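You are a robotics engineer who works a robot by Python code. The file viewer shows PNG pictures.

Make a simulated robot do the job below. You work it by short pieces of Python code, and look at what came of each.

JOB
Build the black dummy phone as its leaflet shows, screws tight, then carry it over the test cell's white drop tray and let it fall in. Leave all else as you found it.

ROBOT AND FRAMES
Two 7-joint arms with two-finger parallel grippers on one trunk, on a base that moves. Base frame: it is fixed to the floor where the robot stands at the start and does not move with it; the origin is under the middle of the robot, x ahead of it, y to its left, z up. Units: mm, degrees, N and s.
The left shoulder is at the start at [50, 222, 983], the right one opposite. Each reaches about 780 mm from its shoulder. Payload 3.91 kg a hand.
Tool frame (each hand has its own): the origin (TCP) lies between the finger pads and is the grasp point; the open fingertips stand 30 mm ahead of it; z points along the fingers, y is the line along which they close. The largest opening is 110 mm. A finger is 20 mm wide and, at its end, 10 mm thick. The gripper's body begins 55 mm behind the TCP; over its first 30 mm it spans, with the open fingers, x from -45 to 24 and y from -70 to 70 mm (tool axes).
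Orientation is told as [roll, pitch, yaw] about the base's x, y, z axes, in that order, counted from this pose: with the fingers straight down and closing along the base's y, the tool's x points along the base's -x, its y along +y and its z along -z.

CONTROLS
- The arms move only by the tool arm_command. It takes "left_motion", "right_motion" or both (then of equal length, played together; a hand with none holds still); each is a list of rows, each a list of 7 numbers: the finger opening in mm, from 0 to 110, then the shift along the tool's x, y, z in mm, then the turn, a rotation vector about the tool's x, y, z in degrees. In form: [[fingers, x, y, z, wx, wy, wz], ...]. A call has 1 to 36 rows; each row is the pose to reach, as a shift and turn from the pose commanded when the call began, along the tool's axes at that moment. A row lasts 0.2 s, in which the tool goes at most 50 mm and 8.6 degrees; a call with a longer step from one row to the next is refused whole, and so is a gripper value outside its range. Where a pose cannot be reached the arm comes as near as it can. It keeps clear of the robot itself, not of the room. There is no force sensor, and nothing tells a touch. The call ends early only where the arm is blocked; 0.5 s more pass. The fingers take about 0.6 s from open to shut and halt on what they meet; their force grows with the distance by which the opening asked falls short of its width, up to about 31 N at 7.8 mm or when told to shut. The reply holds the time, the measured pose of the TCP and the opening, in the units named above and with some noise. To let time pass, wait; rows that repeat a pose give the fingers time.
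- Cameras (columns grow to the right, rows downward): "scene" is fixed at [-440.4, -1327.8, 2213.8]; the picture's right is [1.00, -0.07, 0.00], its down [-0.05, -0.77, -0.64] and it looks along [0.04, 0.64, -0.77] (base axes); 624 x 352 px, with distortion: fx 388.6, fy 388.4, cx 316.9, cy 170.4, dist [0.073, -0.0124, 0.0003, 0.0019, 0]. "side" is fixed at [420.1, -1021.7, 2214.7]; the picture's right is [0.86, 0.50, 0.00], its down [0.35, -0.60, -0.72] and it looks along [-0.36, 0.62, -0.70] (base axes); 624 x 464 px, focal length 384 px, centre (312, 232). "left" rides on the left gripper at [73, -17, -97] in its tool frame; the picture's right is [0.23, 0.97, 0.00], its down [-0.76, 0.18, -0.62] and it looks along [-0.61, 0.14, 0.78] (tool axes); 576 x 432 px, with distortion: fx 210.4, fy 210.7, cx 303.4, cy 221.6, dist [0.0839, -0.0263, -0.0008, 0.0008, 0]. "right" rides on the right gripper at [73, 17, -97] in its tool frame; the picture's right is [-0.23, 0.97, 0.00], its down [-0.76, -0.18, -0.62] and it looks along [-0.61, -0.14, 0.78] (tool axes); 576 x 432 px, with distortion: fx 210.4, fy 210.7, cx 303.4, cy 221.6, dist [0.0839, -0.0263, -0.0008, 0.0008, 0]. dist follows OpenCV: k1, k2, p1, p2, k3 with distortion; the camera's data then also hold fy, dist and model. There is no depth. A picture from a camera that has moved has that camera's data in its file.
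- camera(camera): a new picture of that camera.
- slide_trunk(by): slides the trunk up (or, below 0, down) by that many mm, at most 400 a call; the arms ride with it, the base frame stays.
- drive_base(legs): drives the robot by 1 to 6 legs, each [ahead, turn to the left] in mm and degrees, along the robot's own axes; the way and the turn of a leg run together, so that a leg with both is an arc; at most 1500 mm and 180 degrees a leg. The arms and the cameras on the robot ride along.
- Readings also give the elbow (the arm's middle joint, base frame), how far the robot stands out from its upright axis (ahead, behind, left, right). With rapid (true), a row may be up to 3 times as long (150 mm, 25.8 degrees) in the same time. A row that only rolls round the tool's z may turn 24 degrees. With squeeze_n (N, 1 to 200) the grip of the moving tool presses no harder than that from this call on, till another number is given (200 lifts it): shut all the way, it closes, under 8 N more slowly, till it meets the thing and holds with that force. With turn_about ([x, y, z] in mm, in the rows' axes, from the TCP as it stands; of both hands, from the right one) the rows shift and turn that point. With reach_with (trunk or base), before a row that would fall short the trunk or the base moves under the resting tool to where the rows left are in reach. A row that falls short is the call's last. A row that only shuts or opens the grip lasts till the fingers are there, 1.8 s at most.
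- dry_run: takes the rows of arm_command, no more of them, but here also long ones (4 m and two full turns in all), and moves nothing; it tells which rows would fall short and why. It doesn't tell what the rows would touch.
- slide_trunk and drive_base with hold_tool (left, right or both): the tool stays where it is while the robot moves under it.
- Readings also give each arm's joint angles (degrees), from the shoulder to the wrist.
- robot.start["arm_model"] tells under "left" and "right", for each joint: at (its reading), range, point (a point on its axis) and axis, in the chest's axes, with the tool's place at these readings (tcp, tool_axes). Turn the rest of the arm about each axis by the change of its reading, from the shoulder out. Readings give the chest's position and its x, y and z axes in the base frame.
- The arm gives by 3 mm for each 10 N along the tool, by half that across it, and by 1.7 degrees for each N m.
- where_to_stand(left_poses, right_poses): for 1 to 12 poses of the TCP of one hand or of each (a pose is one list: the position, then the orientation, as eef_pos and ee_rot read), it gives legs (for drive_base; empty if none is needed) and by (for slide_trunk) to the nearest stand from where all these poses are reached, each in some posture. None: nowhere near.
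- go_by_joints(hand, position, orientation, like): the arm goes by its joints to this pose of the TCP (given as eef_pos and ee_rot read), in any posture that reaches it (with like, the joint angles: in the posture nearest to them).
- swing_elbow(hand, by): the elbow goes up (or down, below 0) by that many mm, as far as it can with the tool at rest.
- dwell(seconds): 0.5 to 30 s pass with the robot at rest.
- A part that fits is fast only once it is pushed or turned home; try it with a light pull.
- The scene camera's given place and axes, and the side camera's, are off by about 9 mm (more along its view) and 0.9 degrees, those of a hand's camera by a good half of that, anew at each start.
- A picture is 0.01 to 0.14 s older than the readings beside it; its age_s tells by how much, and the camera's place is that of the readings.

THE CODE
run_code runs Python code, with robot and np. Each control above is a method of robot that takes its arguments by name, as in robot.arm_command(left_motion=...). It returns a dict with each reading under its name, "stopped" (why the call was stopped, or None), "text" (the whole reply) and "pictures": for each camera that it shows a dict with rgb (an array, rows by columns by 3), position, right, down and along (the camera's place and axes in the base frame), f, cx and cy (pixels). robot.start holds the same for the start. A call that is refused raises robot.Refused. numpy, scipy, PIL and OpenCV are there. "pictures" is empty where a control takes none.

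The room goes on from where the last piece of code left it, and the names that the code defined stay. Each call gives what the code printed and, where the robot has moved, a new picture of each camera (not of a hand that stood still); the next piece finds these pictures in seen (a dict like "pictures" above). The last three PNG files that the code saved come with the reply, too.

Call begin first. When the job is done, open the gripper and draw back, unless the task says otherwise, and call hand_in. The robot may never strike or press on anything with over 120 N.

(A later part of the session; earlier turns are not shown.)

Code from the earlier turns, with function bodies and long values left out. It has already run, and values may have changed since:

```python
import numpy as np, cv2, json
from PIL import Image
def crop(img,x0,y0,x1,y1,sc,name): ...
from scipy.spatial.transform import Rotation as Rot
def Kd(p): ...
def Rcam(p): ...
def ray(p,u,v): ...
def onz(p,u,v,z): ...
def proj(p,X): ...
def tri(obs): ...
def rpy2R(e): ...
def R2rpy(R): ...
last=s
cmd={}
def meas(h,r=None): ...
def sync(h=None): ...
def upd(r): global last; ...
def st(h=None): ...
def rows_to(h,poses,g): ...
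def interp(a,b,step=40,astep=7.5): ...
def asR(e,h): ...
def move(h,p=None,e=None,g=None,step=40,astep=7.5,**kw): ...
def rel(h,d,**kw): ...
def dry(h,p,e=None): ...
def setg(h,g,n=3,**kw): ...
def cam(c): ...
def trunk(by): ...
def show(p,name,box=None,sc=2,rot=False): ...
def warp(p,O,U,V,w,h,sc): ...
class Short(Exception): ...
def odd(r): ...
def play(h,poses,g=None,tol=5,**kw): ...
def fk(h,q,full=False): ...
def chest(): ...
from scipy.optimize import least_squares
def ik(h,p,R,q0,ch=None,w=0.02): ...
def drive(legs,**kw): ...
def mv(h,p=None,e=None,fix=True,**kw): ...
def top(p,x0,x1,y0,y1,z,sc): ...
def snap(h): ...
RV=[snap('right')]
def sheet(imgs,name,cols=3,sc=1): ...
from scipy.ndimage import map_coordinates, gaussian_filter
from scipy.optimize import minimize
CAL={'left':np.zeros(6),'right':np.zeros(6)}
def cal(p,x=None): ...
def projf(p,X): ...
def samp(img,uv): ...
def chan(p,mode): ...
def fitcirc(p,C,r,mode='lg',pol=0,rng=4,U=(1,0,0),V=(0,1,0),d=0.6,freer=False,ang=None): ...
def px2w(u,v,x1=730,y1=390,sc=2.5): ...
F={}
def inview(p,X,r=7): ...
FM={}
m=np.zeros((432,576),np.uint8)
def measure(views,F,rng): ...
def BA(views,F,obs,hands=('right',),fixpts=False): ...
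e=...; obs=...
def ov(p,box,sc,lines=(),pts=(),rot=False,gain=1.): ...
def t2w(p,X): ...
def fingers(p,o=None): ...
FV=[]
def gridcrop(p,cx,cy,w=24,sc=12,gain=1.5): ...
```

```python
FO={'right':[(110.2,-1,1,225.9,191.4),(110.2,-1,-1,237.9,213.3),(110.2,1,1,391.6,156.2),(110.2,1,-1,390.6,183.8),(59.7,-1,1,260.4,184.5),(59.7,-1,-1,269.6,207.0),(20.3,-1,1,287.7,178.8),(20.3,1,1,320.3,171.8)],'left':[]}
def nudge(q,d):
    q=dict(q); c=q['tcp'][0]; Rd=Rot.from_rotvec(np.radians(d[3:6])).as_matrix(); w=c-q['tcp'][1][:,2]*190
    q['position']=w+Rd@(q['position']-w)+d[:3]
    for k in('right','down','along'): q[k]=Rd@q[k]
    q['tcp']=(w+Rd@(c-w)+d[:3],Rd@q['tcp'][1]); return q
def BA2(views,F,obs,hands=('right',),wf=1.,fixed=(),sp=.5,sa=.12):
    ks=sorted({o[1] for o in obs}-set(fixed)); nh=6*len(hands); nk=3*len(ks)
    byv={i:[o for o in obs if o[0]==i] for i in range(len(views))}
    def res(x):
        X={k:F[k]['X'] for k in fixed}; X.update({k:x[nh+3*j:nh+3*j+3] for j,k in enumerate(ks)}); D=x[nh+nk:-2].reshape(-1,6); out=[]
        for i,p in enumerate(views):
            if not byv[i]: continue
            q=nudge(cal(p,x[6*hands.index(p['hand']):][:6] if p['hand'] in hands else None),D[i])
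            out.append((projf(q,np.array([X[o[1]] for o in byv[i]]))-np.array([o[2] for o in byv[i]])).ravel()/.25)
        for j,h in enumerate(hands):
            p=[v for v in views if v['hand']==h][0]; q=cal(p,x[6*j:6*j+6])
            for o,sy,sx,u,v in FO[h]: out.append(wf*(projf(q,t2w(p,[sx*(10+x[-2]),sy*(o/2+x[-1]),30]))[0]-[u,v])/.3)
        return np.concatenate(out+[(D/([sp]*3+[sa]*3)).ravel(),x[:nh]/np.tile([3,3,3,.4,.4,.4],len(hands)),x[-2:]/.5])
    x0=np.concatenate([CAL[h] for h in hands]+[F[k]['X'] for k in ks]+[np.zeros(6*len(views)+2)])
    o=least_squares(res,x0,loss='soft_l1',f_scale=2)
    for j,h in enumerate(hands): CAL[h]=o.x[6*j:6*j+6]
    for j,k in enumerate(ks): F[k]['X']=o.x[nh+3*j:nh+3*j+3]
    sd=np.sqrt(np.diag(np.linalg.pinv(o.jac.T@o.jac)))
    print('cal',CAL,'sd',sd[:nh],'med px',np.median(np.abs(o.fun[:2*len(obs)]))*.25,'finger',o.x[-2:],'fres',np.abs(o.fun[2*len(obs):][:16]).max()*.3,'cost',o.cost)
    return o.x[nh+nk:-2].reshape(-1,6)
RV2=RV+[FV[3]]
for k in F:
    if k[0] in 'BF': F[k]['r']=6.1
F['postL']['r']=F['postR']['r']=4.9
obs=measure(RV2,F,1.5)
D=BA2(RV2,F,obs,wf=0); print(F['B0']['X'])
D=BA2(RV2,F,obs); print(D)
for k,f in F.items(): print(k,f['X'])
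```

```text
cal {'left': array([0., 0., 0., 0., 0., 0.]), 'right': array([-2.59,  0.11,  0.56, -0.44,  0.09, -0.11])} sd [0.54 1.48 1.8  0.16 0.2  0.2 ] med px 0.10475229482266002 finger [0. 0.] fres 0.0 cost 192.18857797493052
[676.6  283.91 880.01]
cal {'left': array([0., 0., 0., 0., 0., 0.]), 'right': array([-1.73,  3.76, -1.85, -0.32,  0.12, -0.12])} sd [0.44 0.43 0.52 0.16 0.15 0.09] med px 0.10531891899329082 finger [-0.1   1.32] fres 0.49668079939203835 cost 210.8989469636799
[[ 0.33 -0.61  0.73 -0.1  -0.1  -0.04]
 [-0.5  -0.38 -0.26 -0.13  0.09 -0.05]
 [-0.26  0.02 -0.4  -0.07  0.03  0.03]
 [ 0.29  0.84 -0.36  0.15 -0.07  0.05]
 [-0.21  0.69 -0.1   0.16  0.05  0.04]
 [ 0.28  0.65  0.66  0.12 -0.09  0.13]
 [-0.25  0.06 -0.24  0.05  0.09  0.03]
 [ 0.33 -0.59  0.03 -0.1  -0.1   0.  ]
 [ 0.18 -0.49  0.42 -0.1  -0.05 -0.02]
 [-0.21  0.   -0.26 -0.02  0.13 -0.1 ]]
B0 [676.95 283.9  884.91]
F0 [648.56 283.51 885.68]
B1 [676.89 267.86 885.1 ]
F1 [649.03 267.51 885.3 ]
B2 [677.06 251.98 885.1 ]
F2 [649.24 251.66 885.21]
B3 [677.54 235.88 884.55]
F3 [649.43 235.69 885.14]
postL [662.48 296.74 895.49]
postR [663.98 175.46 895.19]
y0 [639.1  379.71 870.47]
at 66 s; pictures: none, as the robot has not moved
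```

```python
mv('right',[585,125,930],[0,0,0]); mv('right',[585,125,902],[0,0,0])
TV=[]
def probe(h,dz=1.5,n=14,lim=1.6,pics=None):
    upd(robot.dwell(seconds=.5)); e0=meas(h)[0][2]-cmd[h][0][2]
    for i in range(n):
        rel(h,[0,0,-dz]); e=meas(h)[0][2]-cmd[h][0][2]-e0
        print(round(cmd[h][0][2],1),meas(h)[0],round(e,2),last[h+'_ee_rot'],last['chest position'])
        if pics is not None: pics.append(snap(h))
        if e>lim: return True
    return False
probe('right',1.5,12,pics=TV)
rel('right',[0,0,15]); st('right')
```

```text
900.5 [586.2 124.1 901.5] 1.0 [0.0, -0.3, 0.2] [274.3, 176.0, 1184.0]
899.0 [585.7 125.  899.4] 0.4 [0.1, -0.3, 0.3] [274.3, 176.0, 1184.0]
897.5 [585.1 124.1 897.6] 0.1 [0.0, -0.3, 0.2] [274.3, 176.0, 1184.0]
896.0 [585.8 124.8 895.3] -0.7 [0.0, -0.3, 0.2] [274.3, 176.1, 1184.0]
894.5 [585.  123.3 894.5] 0.0 [0.0, -0.3, 0.2] [274.3, 176.0, 1184.0]
893.0 [584.4 125.1 892.2] -0.8 [0.1, -0.3, 0.3] [274.3, 176.0, 1184.0]
891.5 [586.4 125.  890.9] -0.6 [0.0, -0.3, 0.2] [274.3, 176.0, 1184.0]
890.0 [585.  124.7 890.5] 0.5 [0.1, -0.3, 0.2] [274.3, 176.0, 1184.0]
888.5 [584.9 124.6 890.5] 2.0 [0.1, -0.3, 0.3] [274.2, 176.1, 1184.1]
right pos [584.7 123.5 903.8] rot [ 0.1 -0.3  0.3] open 0.0 cmd [585.  125.  903.5] J [  87.7   24.1 -106.8  120.2 -101.3   75.8  -83.3] elb [ 598.9 -152.  1168.3]
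at 75 s; pictures: scene, right, side
```

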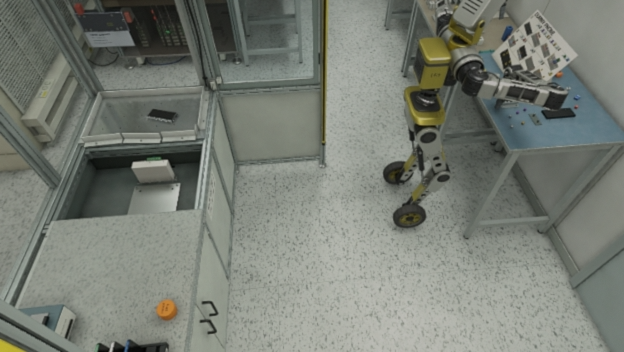

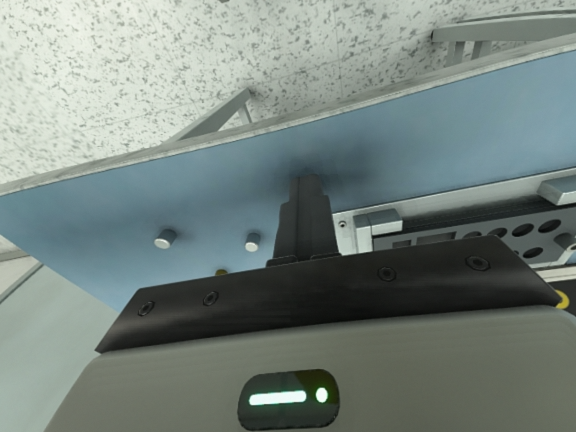

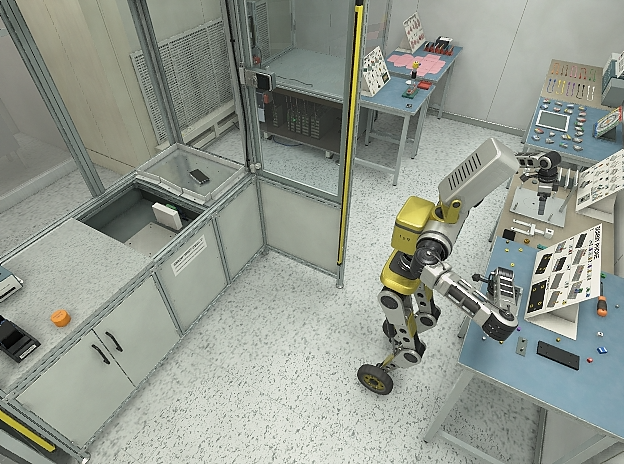

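```python
g=[cv2.cvtColor(p['rgb'],cv2.COLOR_RGB2GRAY) for p in TV]
pt=np.float32([[165,240],[252,245],[342,228],[390,222],[560,195]])
ref=len(TV)-1
pt=cv2.goodFeaturesToTrack(g[ref],8,.05,15,mask=((np.mgrid[:432,:576][0]>170)&(np.mgrid[:432,:576][0]<262)&(1-cv2.dilate(FM['right']*0,None))&((np.mgrid[:432,:576][1]<262)|((np.mgrid[:432,:576][1]>345)&(np.mgrid[:432,:576][0]<232)))).astype(np.uint8))
print(pt[:,0])
for i,p in enumerate(TV):
    q,stt,_=cv2.calcOpticalFlowPyrLK(g[ref],g[i],pt,None,winSize=(15,15),maxLevel=2)
    print(p['tcp'][0],p['position'],(q-pt)[:4,0].ravel())
```

```text
[[243. 255.]
 [146. 252.]
 [356. 226.]
 [162. 255.]
 [553. 202.]
 [ 30. 173.]
 [570. 182.]
 [  5. 196.]]
[586.2 124.1 901.5] [511.5 142.1 997.7] [  2.53  -9.71   7.5  -10.07  -2.45  -8.6    7.07 -10.1 ]
[585.7 125.  899.4] [510.8 141.  996.6] [ 2.21 -8.3   6.4  -8.48 -2.46 -7.33  5.93 -8.57]
[585.1 124.1 897.6] [511.4 140.9 995.5] [ 1.3  -6.63  4.57 -6.83 -1.67 -5.82  4.5  -6.93]
[585.8 124.8 895.3] [512.8 141.5 993.1] [ 0.29 -5.33  3.03 -5.46 -2.53 -4.71  2.6  -5.68]
[585.  123.3 894.5] [511.4 141.7 992.2] [ 0.2  -4.51  2.02 -4.63 -2.02 -4.03  1.92 -4.71]
[584.4 125.1 892.2] [511.2 141.6 990. ] [-0.32 -2.8   1.13 -3.06 -1.87 -2.55  0.92 -3.03]
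[586.4 125.  890.9] [511.5 141.9 989.6] [-0.68 -1.82  0.09 -2.   -1.26 -1.76  0.58 -2.15]
[585.  124.7 890.5] [511.3 140.8 986.7] [-0.07 -0.09 -0.15 -0.06  0.02 -0.1  -0.14 -0.01]
[584.9 124.6 890.5] [511.1 140.7 986.7] [0. 0. 0. 0. 0. 0. 0. 0.]
at 75 s; pictures: none, as the robot has not moved
```

```python
def filt(h,k=0.3):
    pm,Rm=meas(h); p,R=cmd[h]; cmd[h]=(p+k*(pm-p),R@Rot.from_rotvec(min(1,2*k)*Rot.from_matrix(R.T@Rm).as_rotvec()).as_matrix())
_snap0=snap
def snap(h):
    p=_snap0(h); p['cmd']=cmd[h]; p['J']=last[h+'_joint angles']; p['chest']=chest(); return p
def flow(a,b,mask):
    ga,gb=[cv2.cvtColor(p['rgb'],cv2.COLOR_RGB2GRAY) for p in(a,b)]
    pt=cv2.goodFeaturesToTrack(ga,25,.03,10,mask=mask); q,stt,_=cv2.calcOpticalFlowPyrLK(ga,gb,pt,None,winSize=(15,15),maxLevel=2)
    return np.median((q-pt)[:,0],0)
rel('right',[0,0,40]); mv('right',[662,243,940],[0,0,0]); 
for z in(932,926,922): move('right',[662,243,z],[0,0,0]); filt('right')
move('right',[662,243,919],[0,0,0])
mk=np.zeros((432,576),np.uint8); mk[120:235,170:262]=1; mk[120:225,350:470]=1
PV=[snap('right')]
for i in range(13):
    rel('right',[0,0,-1]); PV.append(snap('right')); f=flow(PV[-2],PV[-1],mk)
    print(cmd['right'][0],meas('right')[0],PV[-1]['chest'][0]+Rot.from_euler('z',-1.1,degrees=True).apply(fk('right',PV[-1]['J'])[0]),f)
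    if i>0 and abs(f[1])<.2 and abs(f0[1])<.5: break
    f0=f
rel('right',[0,0,20])
show(PV[-1],'a.png',(130,100,520,290),4)
```

```text
[662. 243. 918.] [661.9 242.8 918.7] [662.48 241.67 916.95] [0.04 0.46]
[662. 243. 917.] [662.  244.3 916.3] [662.32 241.55 915.84] [-0.36  0.69]
[662. 243. 916.] [663.8 243.8 915.6] [662.72 241.32 914.71] [-0.27  0.71]
[662. 243. 915.] [661.1 243.1 914.7] [662.05 241.82 913.63] [-0.25  0.65]
[662. 243. 914.] [662.1 244.8 912.5] [662.58 242.83 913.06] [-1.69  1.12]
[662. 243. 913.] [662.  244.9 913.4] [662.95 241.92 912.41] [ 0.12 -0.35]
[662. 243. 912.] [662.  244.9 913.4] [662.91 242.34 912.42] [ 0.02 -0.01]
at 84 s; pictures: scene, right, side, a.png
```

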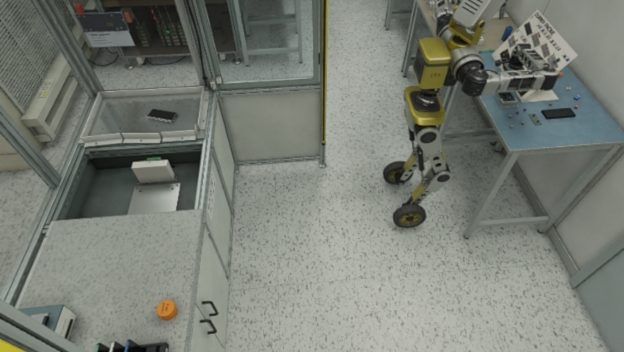

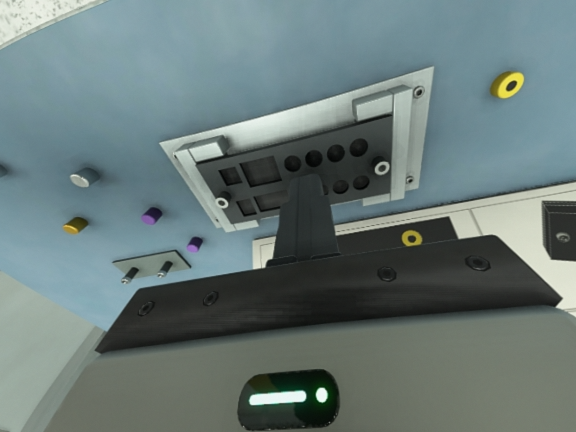

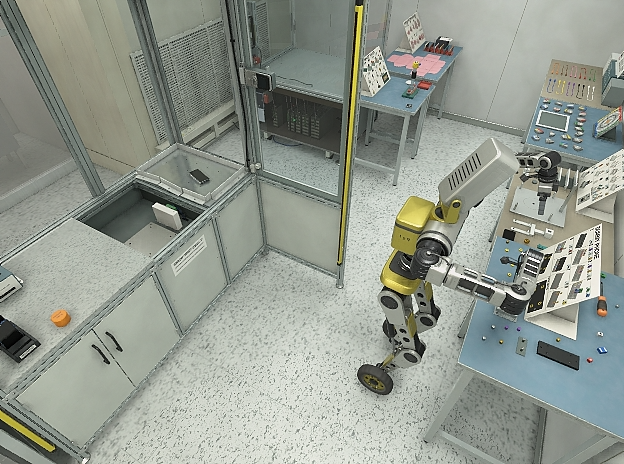

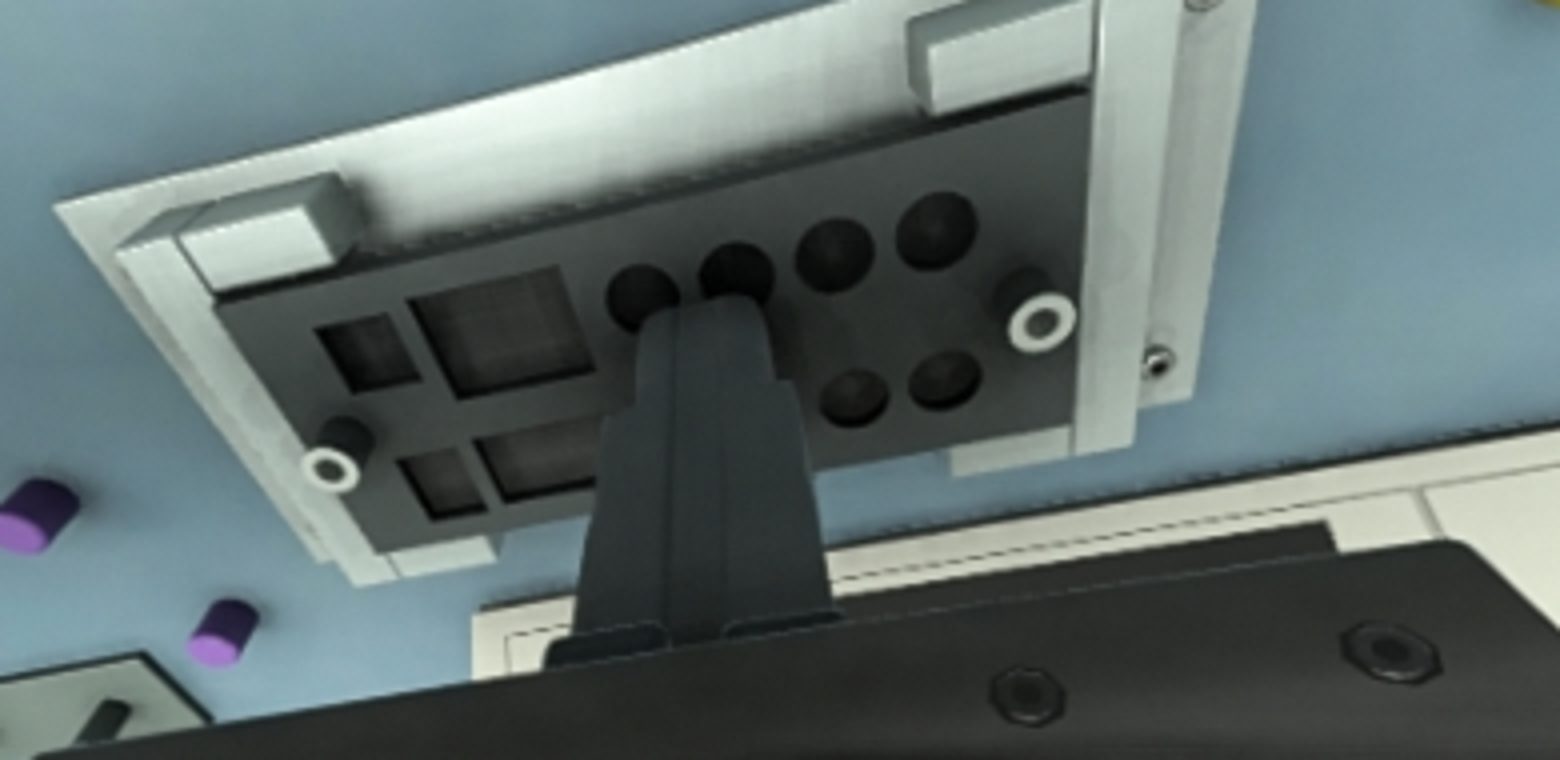

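```python
allv=RV+FV+TV+PV
off=np.array([p['tcp'][1].T@(p['position']-p['tcp'][0]) for p in allv]); print(off.mean(0),off.std(0))
Rs=Rot.from_matrix(np.array([p['tcp'][1].T@Rcam(p) for p in allv])); print(np.round(Rs.mean().as_matrix(),4).tolist(),(Rs.mean().inv()*Rs).as_rotvec(degrees=True).std(0))
OFF={'right':off.mean(0),'left':off.mean(0)*[1,-1,1]}
M=np.diag([1,-1,1.]); RCT={'right':Rs.mean().as_matrix()}; RCT['left']=M@RCT['right']@np.diag([-1,1,1.])
def fuse(p):
    if p.get('fused'): return p
    h=p['hand']; Rc=Rot.from_matrix(np.array([Rcam(p)@RCT[h].T,p['tcp'][1]])).mean().as_matrix()
    t=(p['tcp'][0]+p['position']-Rc@OFF[h])/2
    p['tcp']=(t,Rc); p['position']=t+Rc@OFF[h]; p['right'],p['down'],p['along']=(Rc@RCT[h]).T; p['fused']=True; return p
for p in allv: fuse(p)
_snap1=snap
def snap(h): return fuse(_snap1(h))
import inspect
ZB=883.3
def BA2(views,F,obs,hands=('right',),wf=1.,fixed=(),sp=.5,sa=.08):
    ks=sorted({o[1] for o in obs}-set(fixed)); nh=6*len(hands); nk=3*len(ks)
    byv={i:[o for o in obs if o[0]==i] for i in range(len(views))}
    def res(x):
        X={k:F[k]['X'] for k in fixed}; X.update({k:x[nh+3*j:nh+3*j+3] for j,k in enumerate(ks)}); D=x[nh+nk:-2].reshape(-1,6); out=[]
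        for i,p in enumerate(views):
            if not byv[i]: continue
            q=nudge(cal(p,x[6*hands.index(p['hand']):][:6] if p['hand'] in hands else None),D[i])
            out.append((projf(q,np.array([X[o[1]] for o in byv[i]]))-np.array([o[2] for o in byv[i]])).ravel()/.25)
        for j,h in enumerate(hands):
            p=[v for v in views if v['hand']==h][0]; q=cal(p,x[6*j:6*j+6])
            for o,sy,sx,u,v in FO[h]: out.append(wf*(projf(q,t2w(p,[sx*(10+x[-2]),sy*(o/2+x[-1]),30]))[0]-[u,v])/.4)
        out.append([(X[k][2]-ZB)/.1 for k in ks if k[0] in 'BF' and len(k)==2])
        return np.concatenate(out+[(D/([sp]*3+[sa]*3)).ravel(),x[:nh]/np.tile([3,3,3,.4,.4,.4],len(hands)),x[-2:]/[.5,1.5]])
    x0=np.concatenate([CAL[h] for h in hands]+[F[k]['X'] for k in ks]+[np.zeros(6*len(views)+2)])
    o=least_squares(res,x0,loss='soft_l1',f_scale=2)
    for j,h in enumerate(hands): CAL[h]=o.x[6*j:6*j+6]
    for j,k in enumerate(ks): F[k]['X']=o.x[nh+3*j:nh+3*j+3]
    sd=np.sqrt(np.diag(np.linalg.pinv(o.jac.T@o.jac)))
    print('cal',CAL,'sd',sd[:nh],'med px',np.median(np.abs(o.fun[:2*len(obs)]))*.25,'finger',o.x[-2:],'fres',np.abs(o.fun[2*len(obs):][:16]).max()*.4,'cost',o.cost)
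    return o.x[nh+nk:-2].reshape(-1,6)
del F['y0']
RV2=RV+[FV[3],PV[0],PV[3]]
def meas2():
    o=measure(RV2,F,1.5); return [x for x in o if not(x[0]>=10 and x[1] in('F2','F3','B2','B3'))]
obs=meas2(); D=BA2(RV2,F,obs); obs=meas2(); D=BA2(RV2,F,obs); print(D)
for k,f in F.items(): print(k,f['X'])
def gridtop(q,x0,x1,y0,y1,z,sc,gain=1.,g=5,lab=10):
    im=top(q,x0,x1,y0,y1,z,sc); im=(255*(im/255.)**(1/gain)).astype(np.uint8)
    for y in range(int(np.ceil(y0/g))*g,int(y1),g):
        for x in range(int(np.ceil(x0/g))*g,int(x1),g): cv2.circle(im,(int(round((y1-y)*sc)),int(round((x1-x)*sc))),1,(255,0,0),-1)
        if y%lab==0: cv2.putText(im,str(y),(int((y1-y)*sc)-12,12),0,.4,(255,255,0))
    for x in range(int(np.ceil(x0/lab))*lab,int(x1),lab): cv2.putText(im,str(x),(0,int((x1-x)*sc)+4),0,.4,(255,255,0))
    return im
sheet([gridtop(nudge(cal(RV2[i]),D[i]),625,700,160,240,ZB,9,1.6) for i in(0,7,1,3)],'a.png',2)
```

```text
[ 73.72  17.04 -97.45] [0.96 0.95 0.84]
[[-0.2266, -0.7618, -0.6068], [0.974, -0.1772, -0.1413], [0.0001, -0.623, 0.7822]] [0.05 0.11 0.07]
cal {'left': array([0., 0., 0., 0., 0., 0.]), 'right': array([-2.23,  1.27, -1.99, -0.81, -0.03, -0.16])} sd [0.41 0.43 0.51 0.16 0.15 0.1 ] med px 0.10096573222000416 finger [-0.09  1.2 ] fres 0.31863872580174757 cost 147.70656232478262
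cal {'left': array([0., 0., 0., 0., 0., 0.]), 'right': array([-2.26,  1.16, -1.92, -0.84, -0.02, -0.16])} sd [0.42 0.44 0.51 0.16 0.15 0.1 ] med px 0.09414801676167883 finger [-0.09  1.18] fres 0.3416920868991724 cost 111.1712294403502
[[ 0.39 -0.55  0.34 -0.06 -0.05  0.01]
 [-0.38  0.37  0.06  0.05  0.04  0.01]
 [ 0.08  0.1  -0.3  -0.02 -0.02 -0.03]
 [ 0.8   0.04 -0.47  0.   -0.07  0.01]
 [ 0.27  0.43 -0.47  0.03 -0.04 -0.01]
 [ 0.13  0.16  0.02  0.   -0.02 -0.05]
 [-0.43  0.08 -0.06  0.01  0.04 -0.02]
 [ 0.08  0.17  0.16  0.02 -0.01  0.02]
 [-0.2  -0.28  0.66 -0.05  0.01 -0.  ]
 [-0.5   0.03 -0.23 -0.    0.05  0.02]
 [ 0.15 -0.36  0.08 -0.03 -0.02  0.  ]
 [-0.3  -0.22 -0.03 -0.02  0.03  0.01]]
B0 [677.27 283.92 883.27]
F0 [648.9  283.56 883.4 ]
B1 [677.36 267.91 883.28]
F1 [649.25 267.51 883.32]
B2 [677.57 251.83 883.26]
F2 [649.45 251.52 883.32]
B3 [677.8  235.75 883.24]
F3 [649.64 235.47 883.32]
postL [663.   296.84 893.14]
postR [664.19 174.9  893.55]
at 84 s; pictures: a.png
```

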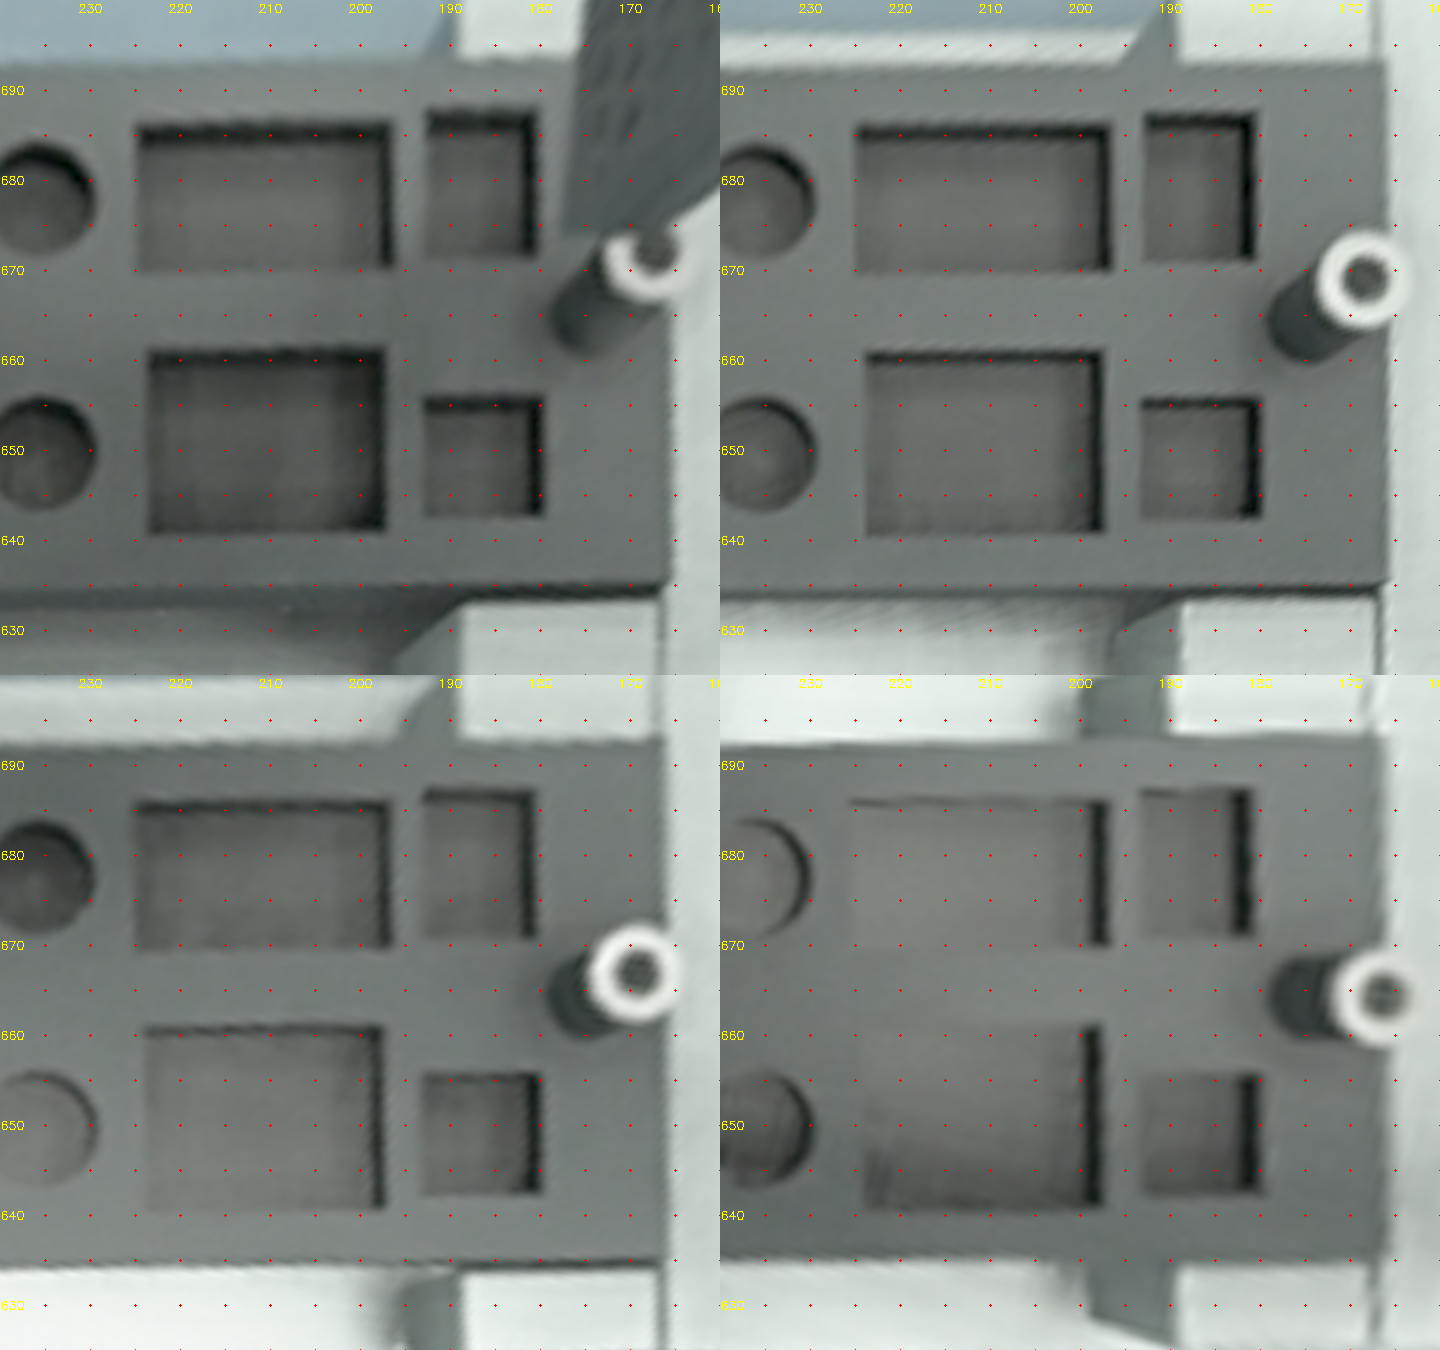

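```python
def go(h,p=None,e=None,**kw):
    r=move(h,p,e,**kw); filt(h); return r
go('right',[662,243,960]); setg('right',110)
SV=[]
for P,E in [([680,70,960],[0,0,0]),([760,60,950],[0,0,0]),([720,90,950],[0,0,-90]),([780,90,960],[0,0,-50]),([860,70,970],[0,-15,0])]:
    go('right',P,E); SV.append(snap('right'))
st('right')
sheet([p['rgb'][:280] for p in SV],'a.png',2,1.4)
Image.fromarray(gridtop(cal(SV[1]),580,900,-30,180,870,4,1.3,10,20)).save('b.png')
show(SV[4],'c.png',(130,0,500,260),4,rot=True)
```

```text
right pos [860.   70.7 969.6] rot [ -0.2 -15.3  -0.1] open 110.2 cmd [860.    70.21 969.88] J [  93.4   18.8 -101.6   68.9  -95.3   71.8 -128.8] elb [ 608.2 -124.3 1194.5]
at 95 s; pictures: scene, right, side, a.png, b.png, c.png
```

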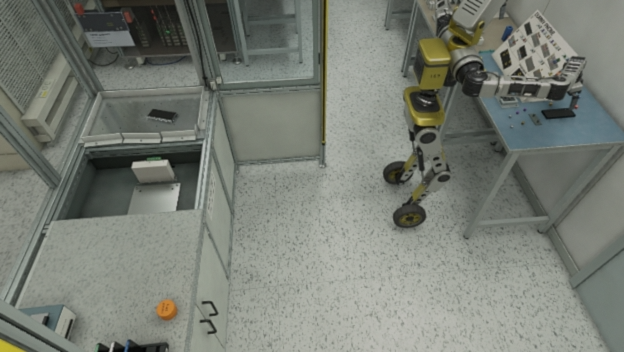

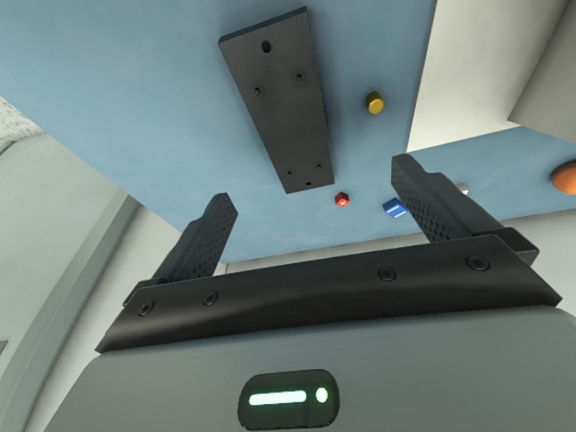

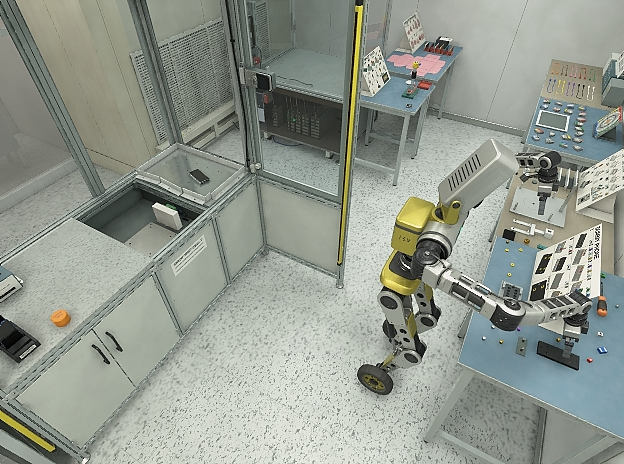

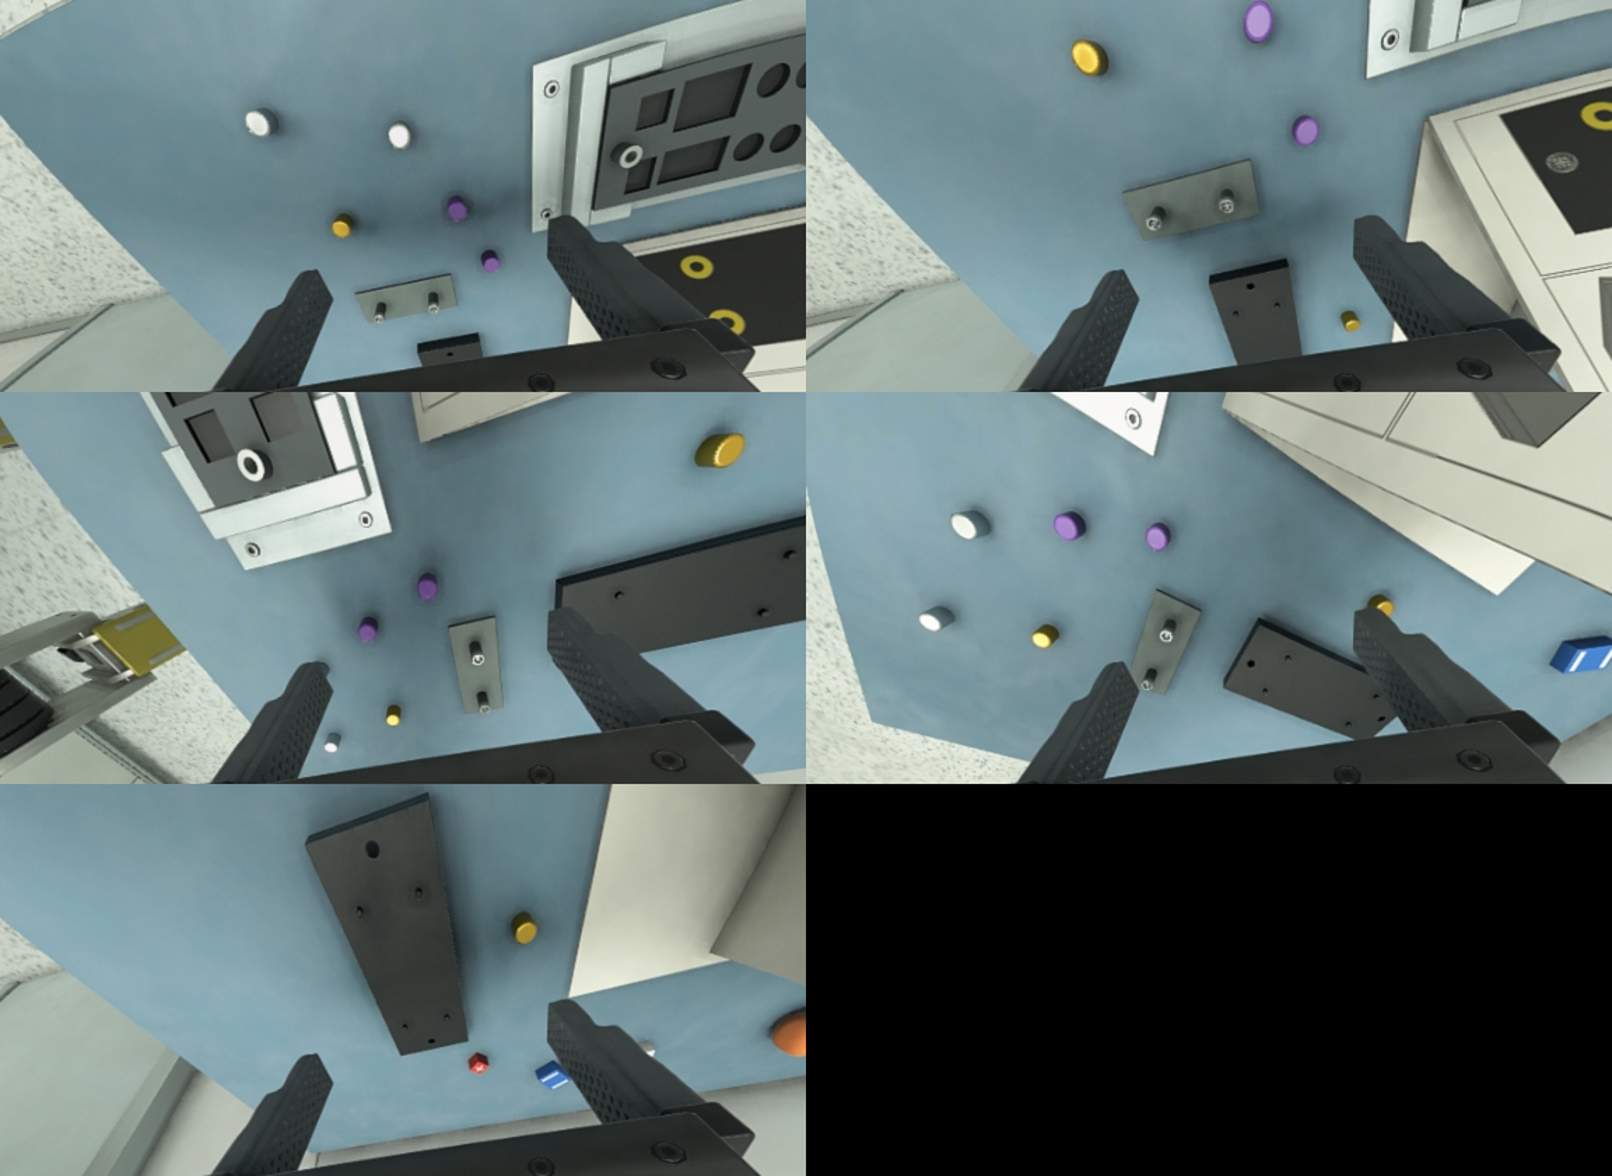

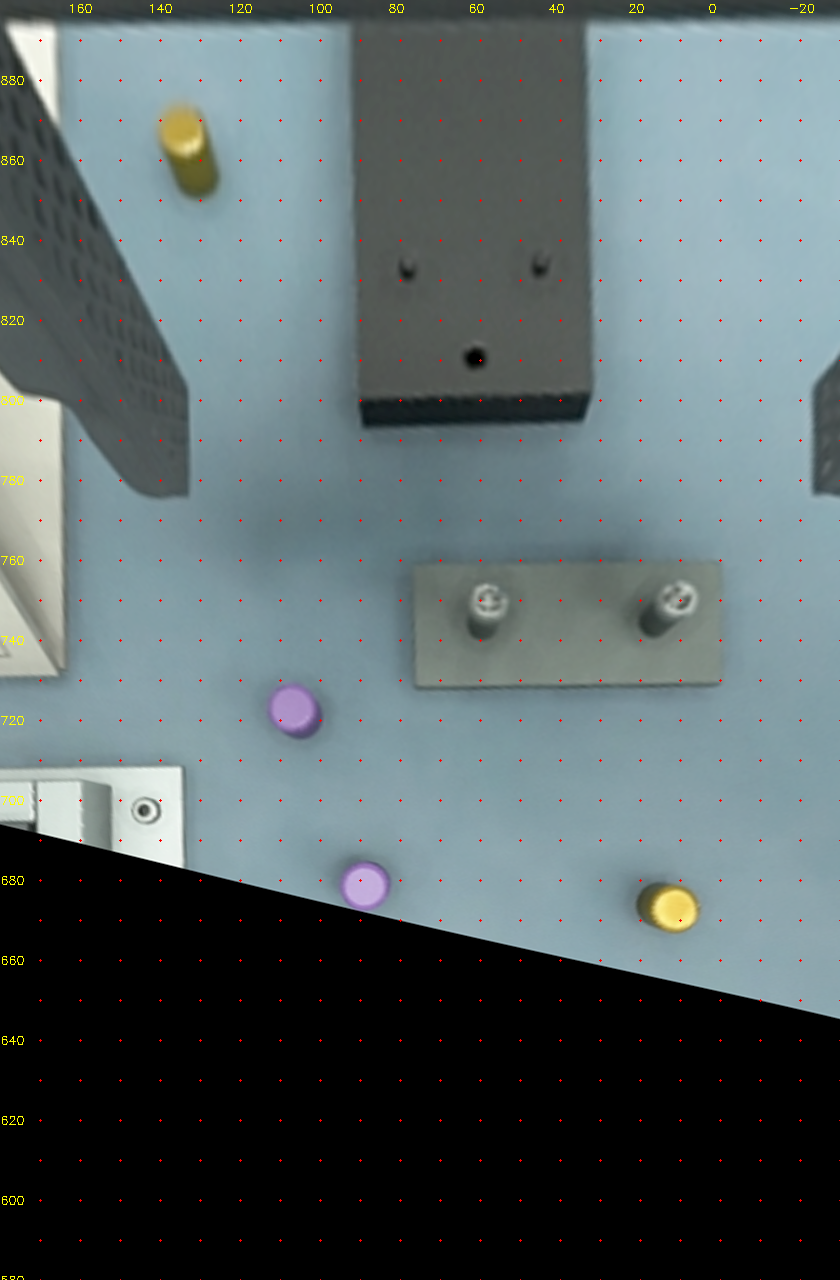

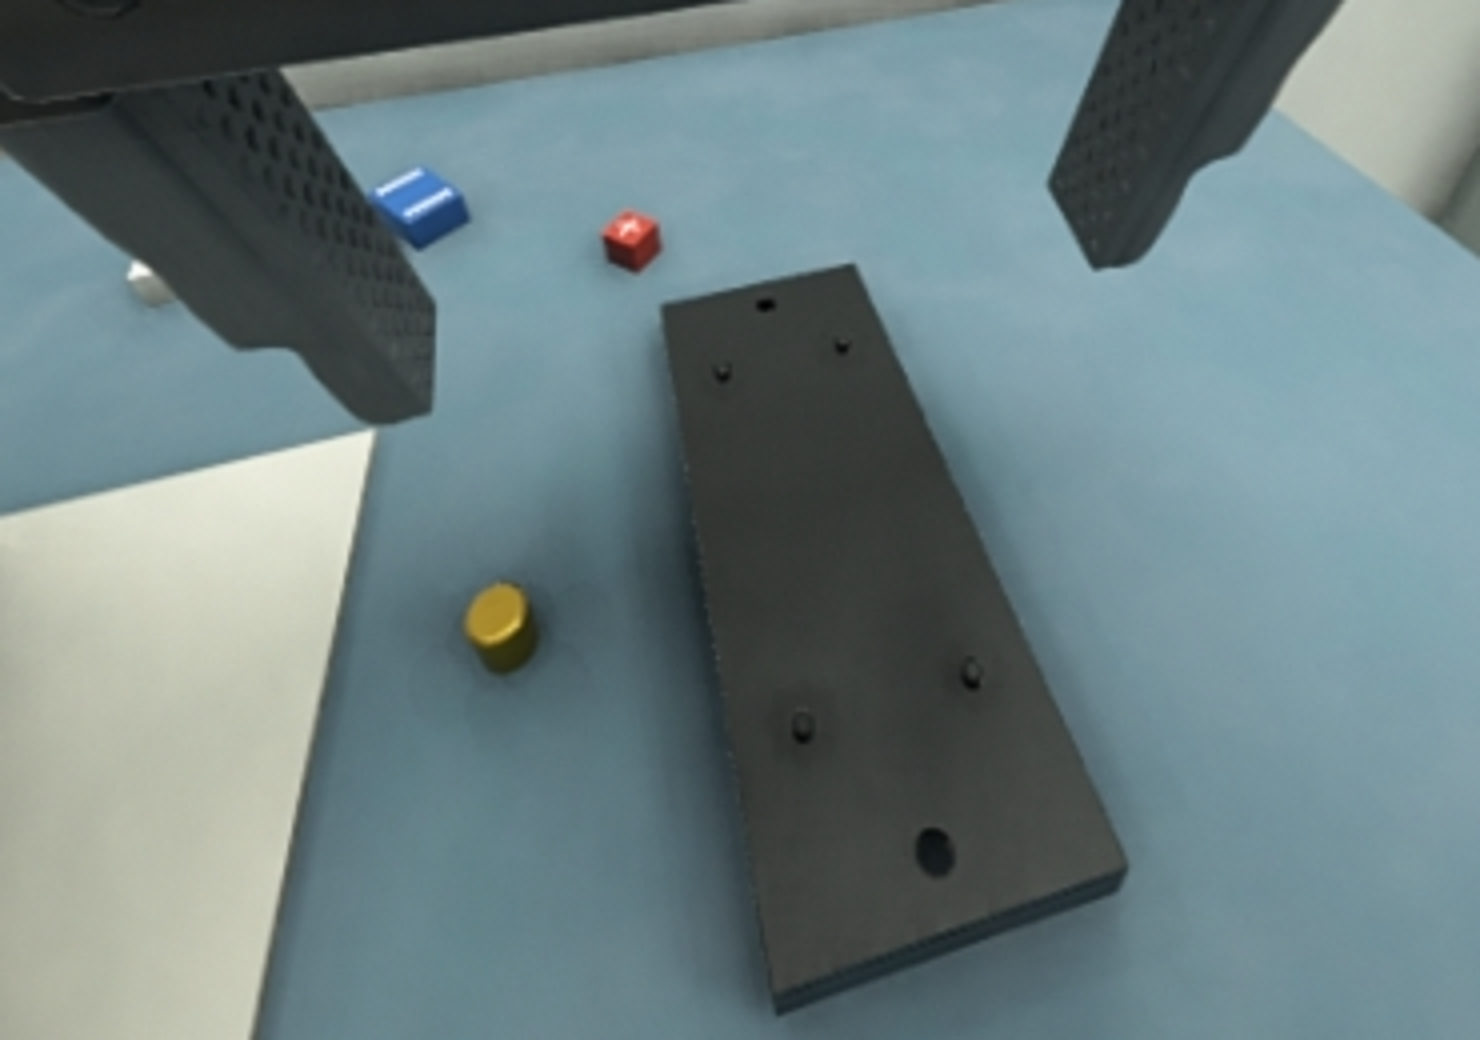

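```python
TH=np.linspace(0,2*np.pi,48,endpoint=False); CIR=np.c_[np.cos(TH),np.sin(TH),0*TH]
def cylpts(c,r,h,ch=.7):
    c=np.array(c,float); return np.vstack([c+CIR*(r-ch),c+CIR*r+[0,0,ch],c+CIR*r+[0,0,h-ch],c+CIR*(r-ch)+[0,0,h]])
def circ(c,r): return np.array(c,float)+np.vstack([CIR,CIR[:1]])*r
def boxpts(c,a,b,h,yaw):
    R=Rot.from_euler('z',yaw,degrees=True); return np.array(c,float)+R.apply([[sx*a/2,sy*b/2,z] for z in(0,h) for sx,sy in((1,1),(1,-1),(-1,-1),(-1,1))])
def boxlines(P): return [P[[0,1,2,3,0,4,5,6,7,4]],P[[1,5]],P[[2,6]],P[[3,7]]]
def hullsamp(q,P,n=60):
    uv=projf(q,P); H=uv[cv2.convexHull(uv.astype('f'),returnPoints=False)[:,0]]; H=np.vstack([H,H[:1]])
    seg=np.diff(H,axis=0); L=np.linalg.norm(seg,axis=1)+1e-9; cs=np.r_[0,np.cumsum(L)]; t=(np.arange(n)+.5)/n*cs[-1]; i=np.searchsorted(cs,t)-1
    pts=H[i]+seg[i]*((t-cs[i])/L[i])[:,None]; nn=np.c_[seg[i,1],-seg[i,0]]/L[i,None]; return pts,nn
def feat(p):
    if 'feat' not in p:
        a=np.sqrt(p['rgb'].astype(float)+4)*16; m=a.mean(2)
        p['feat']=[m*.6,(a[...,0]-a[...,2])*1.,(a[...,1]-(a[...,0]+a[...,2])/2)*1.5]
    return p['feat']
def silscore(q,P,d=.9,mask=None):
    pts,nn=hullsamp(q,P)
    g=np.sqrt(sum((samp(f,pts+nn*d)-samp(f,pts-nn*d))**2 for f in feat(q)))
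    if mask is not None: g=g*(1-samp(mask.astype(float),pts))
    return np.mean(np.sqrt(g+2))
def nm(f,x0,stp):
    x0=np.array(x0,float); o=minimize(f,x0,method='Nelder-Mead',options={'xatol':.02,'fatol':1e-4,'initial_simplex':x0+np.vstack([np.zeros(len(x0)),np.diag(np.ones(len(x0))*stp)])}); return o.x,o.fun
def fitcyl(q,xy,r=6,h=10,z=860,rng=4):
    f=lambda x:-silscore(q,cylpts([x[0],x[1],z],r,h))
    gs=np.arange(-rng,rng+.01,.8); b=min((f([xy[0]+a,xy[1]+c]),xy[0]+a,xy[1]+c) for a in gs for c in gs)
    return nm(f,b[1:],.4)
def ovat(q,X,w,sc,lines=(),**kw):
    u,v=projf(q,X)[0]; return ov(q,(u-w,v-w,u+w,v+w),sc,lines,**kw)
SQ=[cal(p) for p in SV]
PARTS={'g1':(672.5,11),'p1':(679,88.5),'p2':(722.5,107),'s1':(631,64),'s2':(611,-6),'g2':(866,135)}
ims=[]
for k,xy in PARTS.items():
    for i,q in enumerate(SQ):
        if inview(q,np.r_[xy,865]):
            x,f=fitcyl(q,xy,rng=6); x2,f2=nm(lambda x:-silscore(q,cylpts([x[0],x[1],860],x[2],x[3])),[*x,6,10],.4)
            print(k,i,x,round(f,2),x2)
            if i in(0,3,4): ims.append(ovat(q,np.r_[x,865],18,8,[circ([*x,860],6),circ([*x,870],6)]))
sheet(ims,'a.png',5)
```

```text
g1 0 [673.53  10.24] -7.12 [672.8   10.99   5.5   13.18]
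g1 1 [672.91  11.39] -6.83 [673.12  12.57   5.54  14.83]
g1 2 [671.71   9.41] -6.82 [672.57  11.81   5.17  14.58]
g1 3 [671.76   9.48] -6.61 [672.75  11.4    5.57  13.75]
p1 0 [678.82  87.83] -5.23 [678.16  87.79   5.8   13.14]
p1 2 [677.73  87.51] -5.34 [678.24  88.27   5.68  13.71]
p1 3 [677.92  87.49] -5.52 [678.53  88.05   5.77  13.76]
p2 0 [723.02 105.81] -5.58 [721.72 105.59   5.59  14.35]
p2 1 [723.29 107.22] -5.69 [722.75 106.77   5.89  13.18]
p2 2 [721.84 105.36] -5.36 [721.98 106.07   5.82  13.32]
p2 3 [721.86 105.16] -5.64 [722.16 105.68   5.88  13.1 ]
s1 0 [632.72  62.26] -4.91 [632.64  61.93   5.68   1.4 ]
s1 3 [630.47  61.72] -4.04 [625.44  57.66   5.48   2.76]
s2 0 [610.6   -7.78] -4.12 [610.2   -6.12   4.93  17.14]
s2 2 [608.11 -10.8 ] -4.17 [608.42 -11.01   5.25  10.96]
s2 3 [608.88 -10.2 ] -4.08 [609.01 -10.19   5.77  10.36]
g2 1 [866.8  134.34] -7.35 [864.78 133.68   5.35  13.49]
g2 2 [863.65 132.57] -6.65 [861.98 132.97   5.58  13.56]
g2 4 [863.97 132.82] -6.77 [862.62 132.26   5.53  14.  ]
at 95 s; pictures: a.png
```

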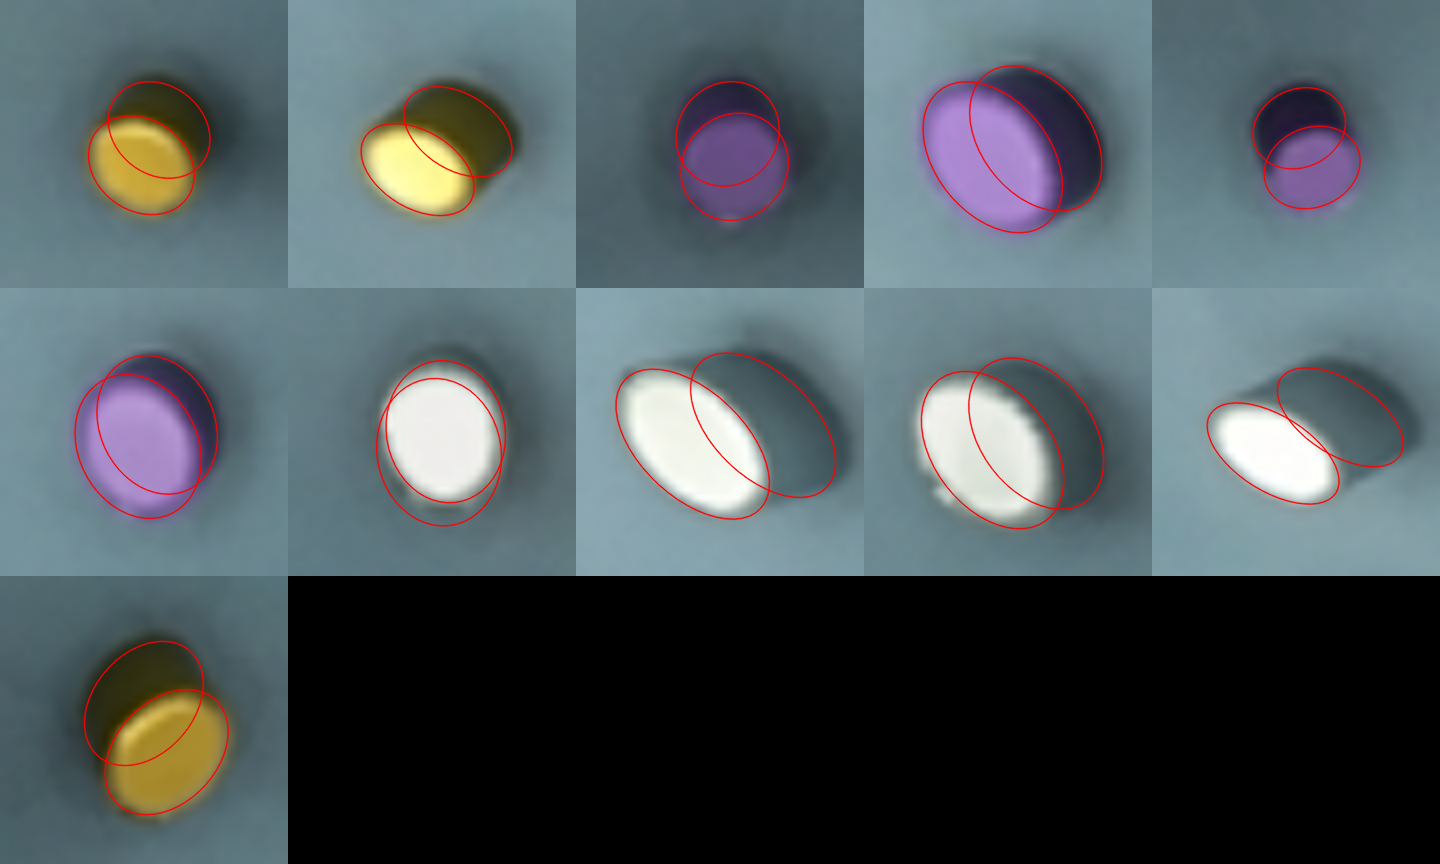

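```python
FC=np.array([663.6,235.8,0]); FY=0.56; RF=Rot.from_euler('z',FY,degrees=True).as_matrix()
def f2w(X): return FC+np.array(X,float)@RF.T
def w2f(X): return (np.array(X,float)-FC)@RF
for k,f in F.items(): print(k,w2f(f['X']))
for k,c in {'green':(678.2,210.7),'white':(679.3,186.5),'blue':(651,210.5),'red':(649.2,186.4)}.items(): print(k,w2f([*c,0]))
RQ=[nudge(cal(p),d) for p,d in zip(RV2,D)]
def topf(q,a0,a1,b0,b1,z,sc,gain=1.,g=5,lab=10):
    im=warp(q,f2w([a1,b1,z]),-RF[:,1],-RF[:,0],b1-b0,a1-a0,sc); im=(255*(im/255.)**(1/gain)).astype(np.uint8)
    if g:
      for y in range(int(np.ceil(b0/g))*g,int(b1),g):
        for x in range(int(np.ceil(a0/g))*g,int(a1),g): cv2.circle(im,(int(round((b1-y)*sc)),int(round((a1-x)*sc))),1,(255,0,0),-1)
        if y%lab==0: cv2.putText(im,str(y),(int((b1-y)*sc)-12,12),0,.4,(255,255,0))
      for x in range(int(np.ceil(a0/lab))*lab,int(a1),lab): cv2.putText(im,str(x),(0,int((a1-x)*sc)+4),0,.4,(255,255,0))
    return im
sheet([topf(RQ[1],-55,55,-115,115,862,6),topf(RQ[6],-55,55,-115,115,862,6)],'a.png',1)
sheet([topf(RQ[1],-55,55,-115,115,882,6),topf(RQ[6],-55,55,-115,115,882,6)],'b.png',1)
```

```text
B0 [ 14.14  47.98 883.27]
F0 [-14.24  47.9  883.4 ]
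B1 [ 14.07  31.97 883.28]
F1 [-14.04  31.84 883.32]
B2 [ 14.13  15.89 883.26]
F2 [-14.    15.86 883.32]
B3 [ 14.2   -0.19 883.24]
F3 [-13.96  -0.19 883.32]
postL [  0.    61.04 893.14]
postR [ -0.01 -60.91 893.55]
green [ 14.35 -25.24   0.  ]
white [ 15.22 -49.45   0.  ]
blue [-12.85 -25.18   0.  ]
red [-14.88 -49.26   0.  ]
at 95 s; pictures: a.png, b.png
```

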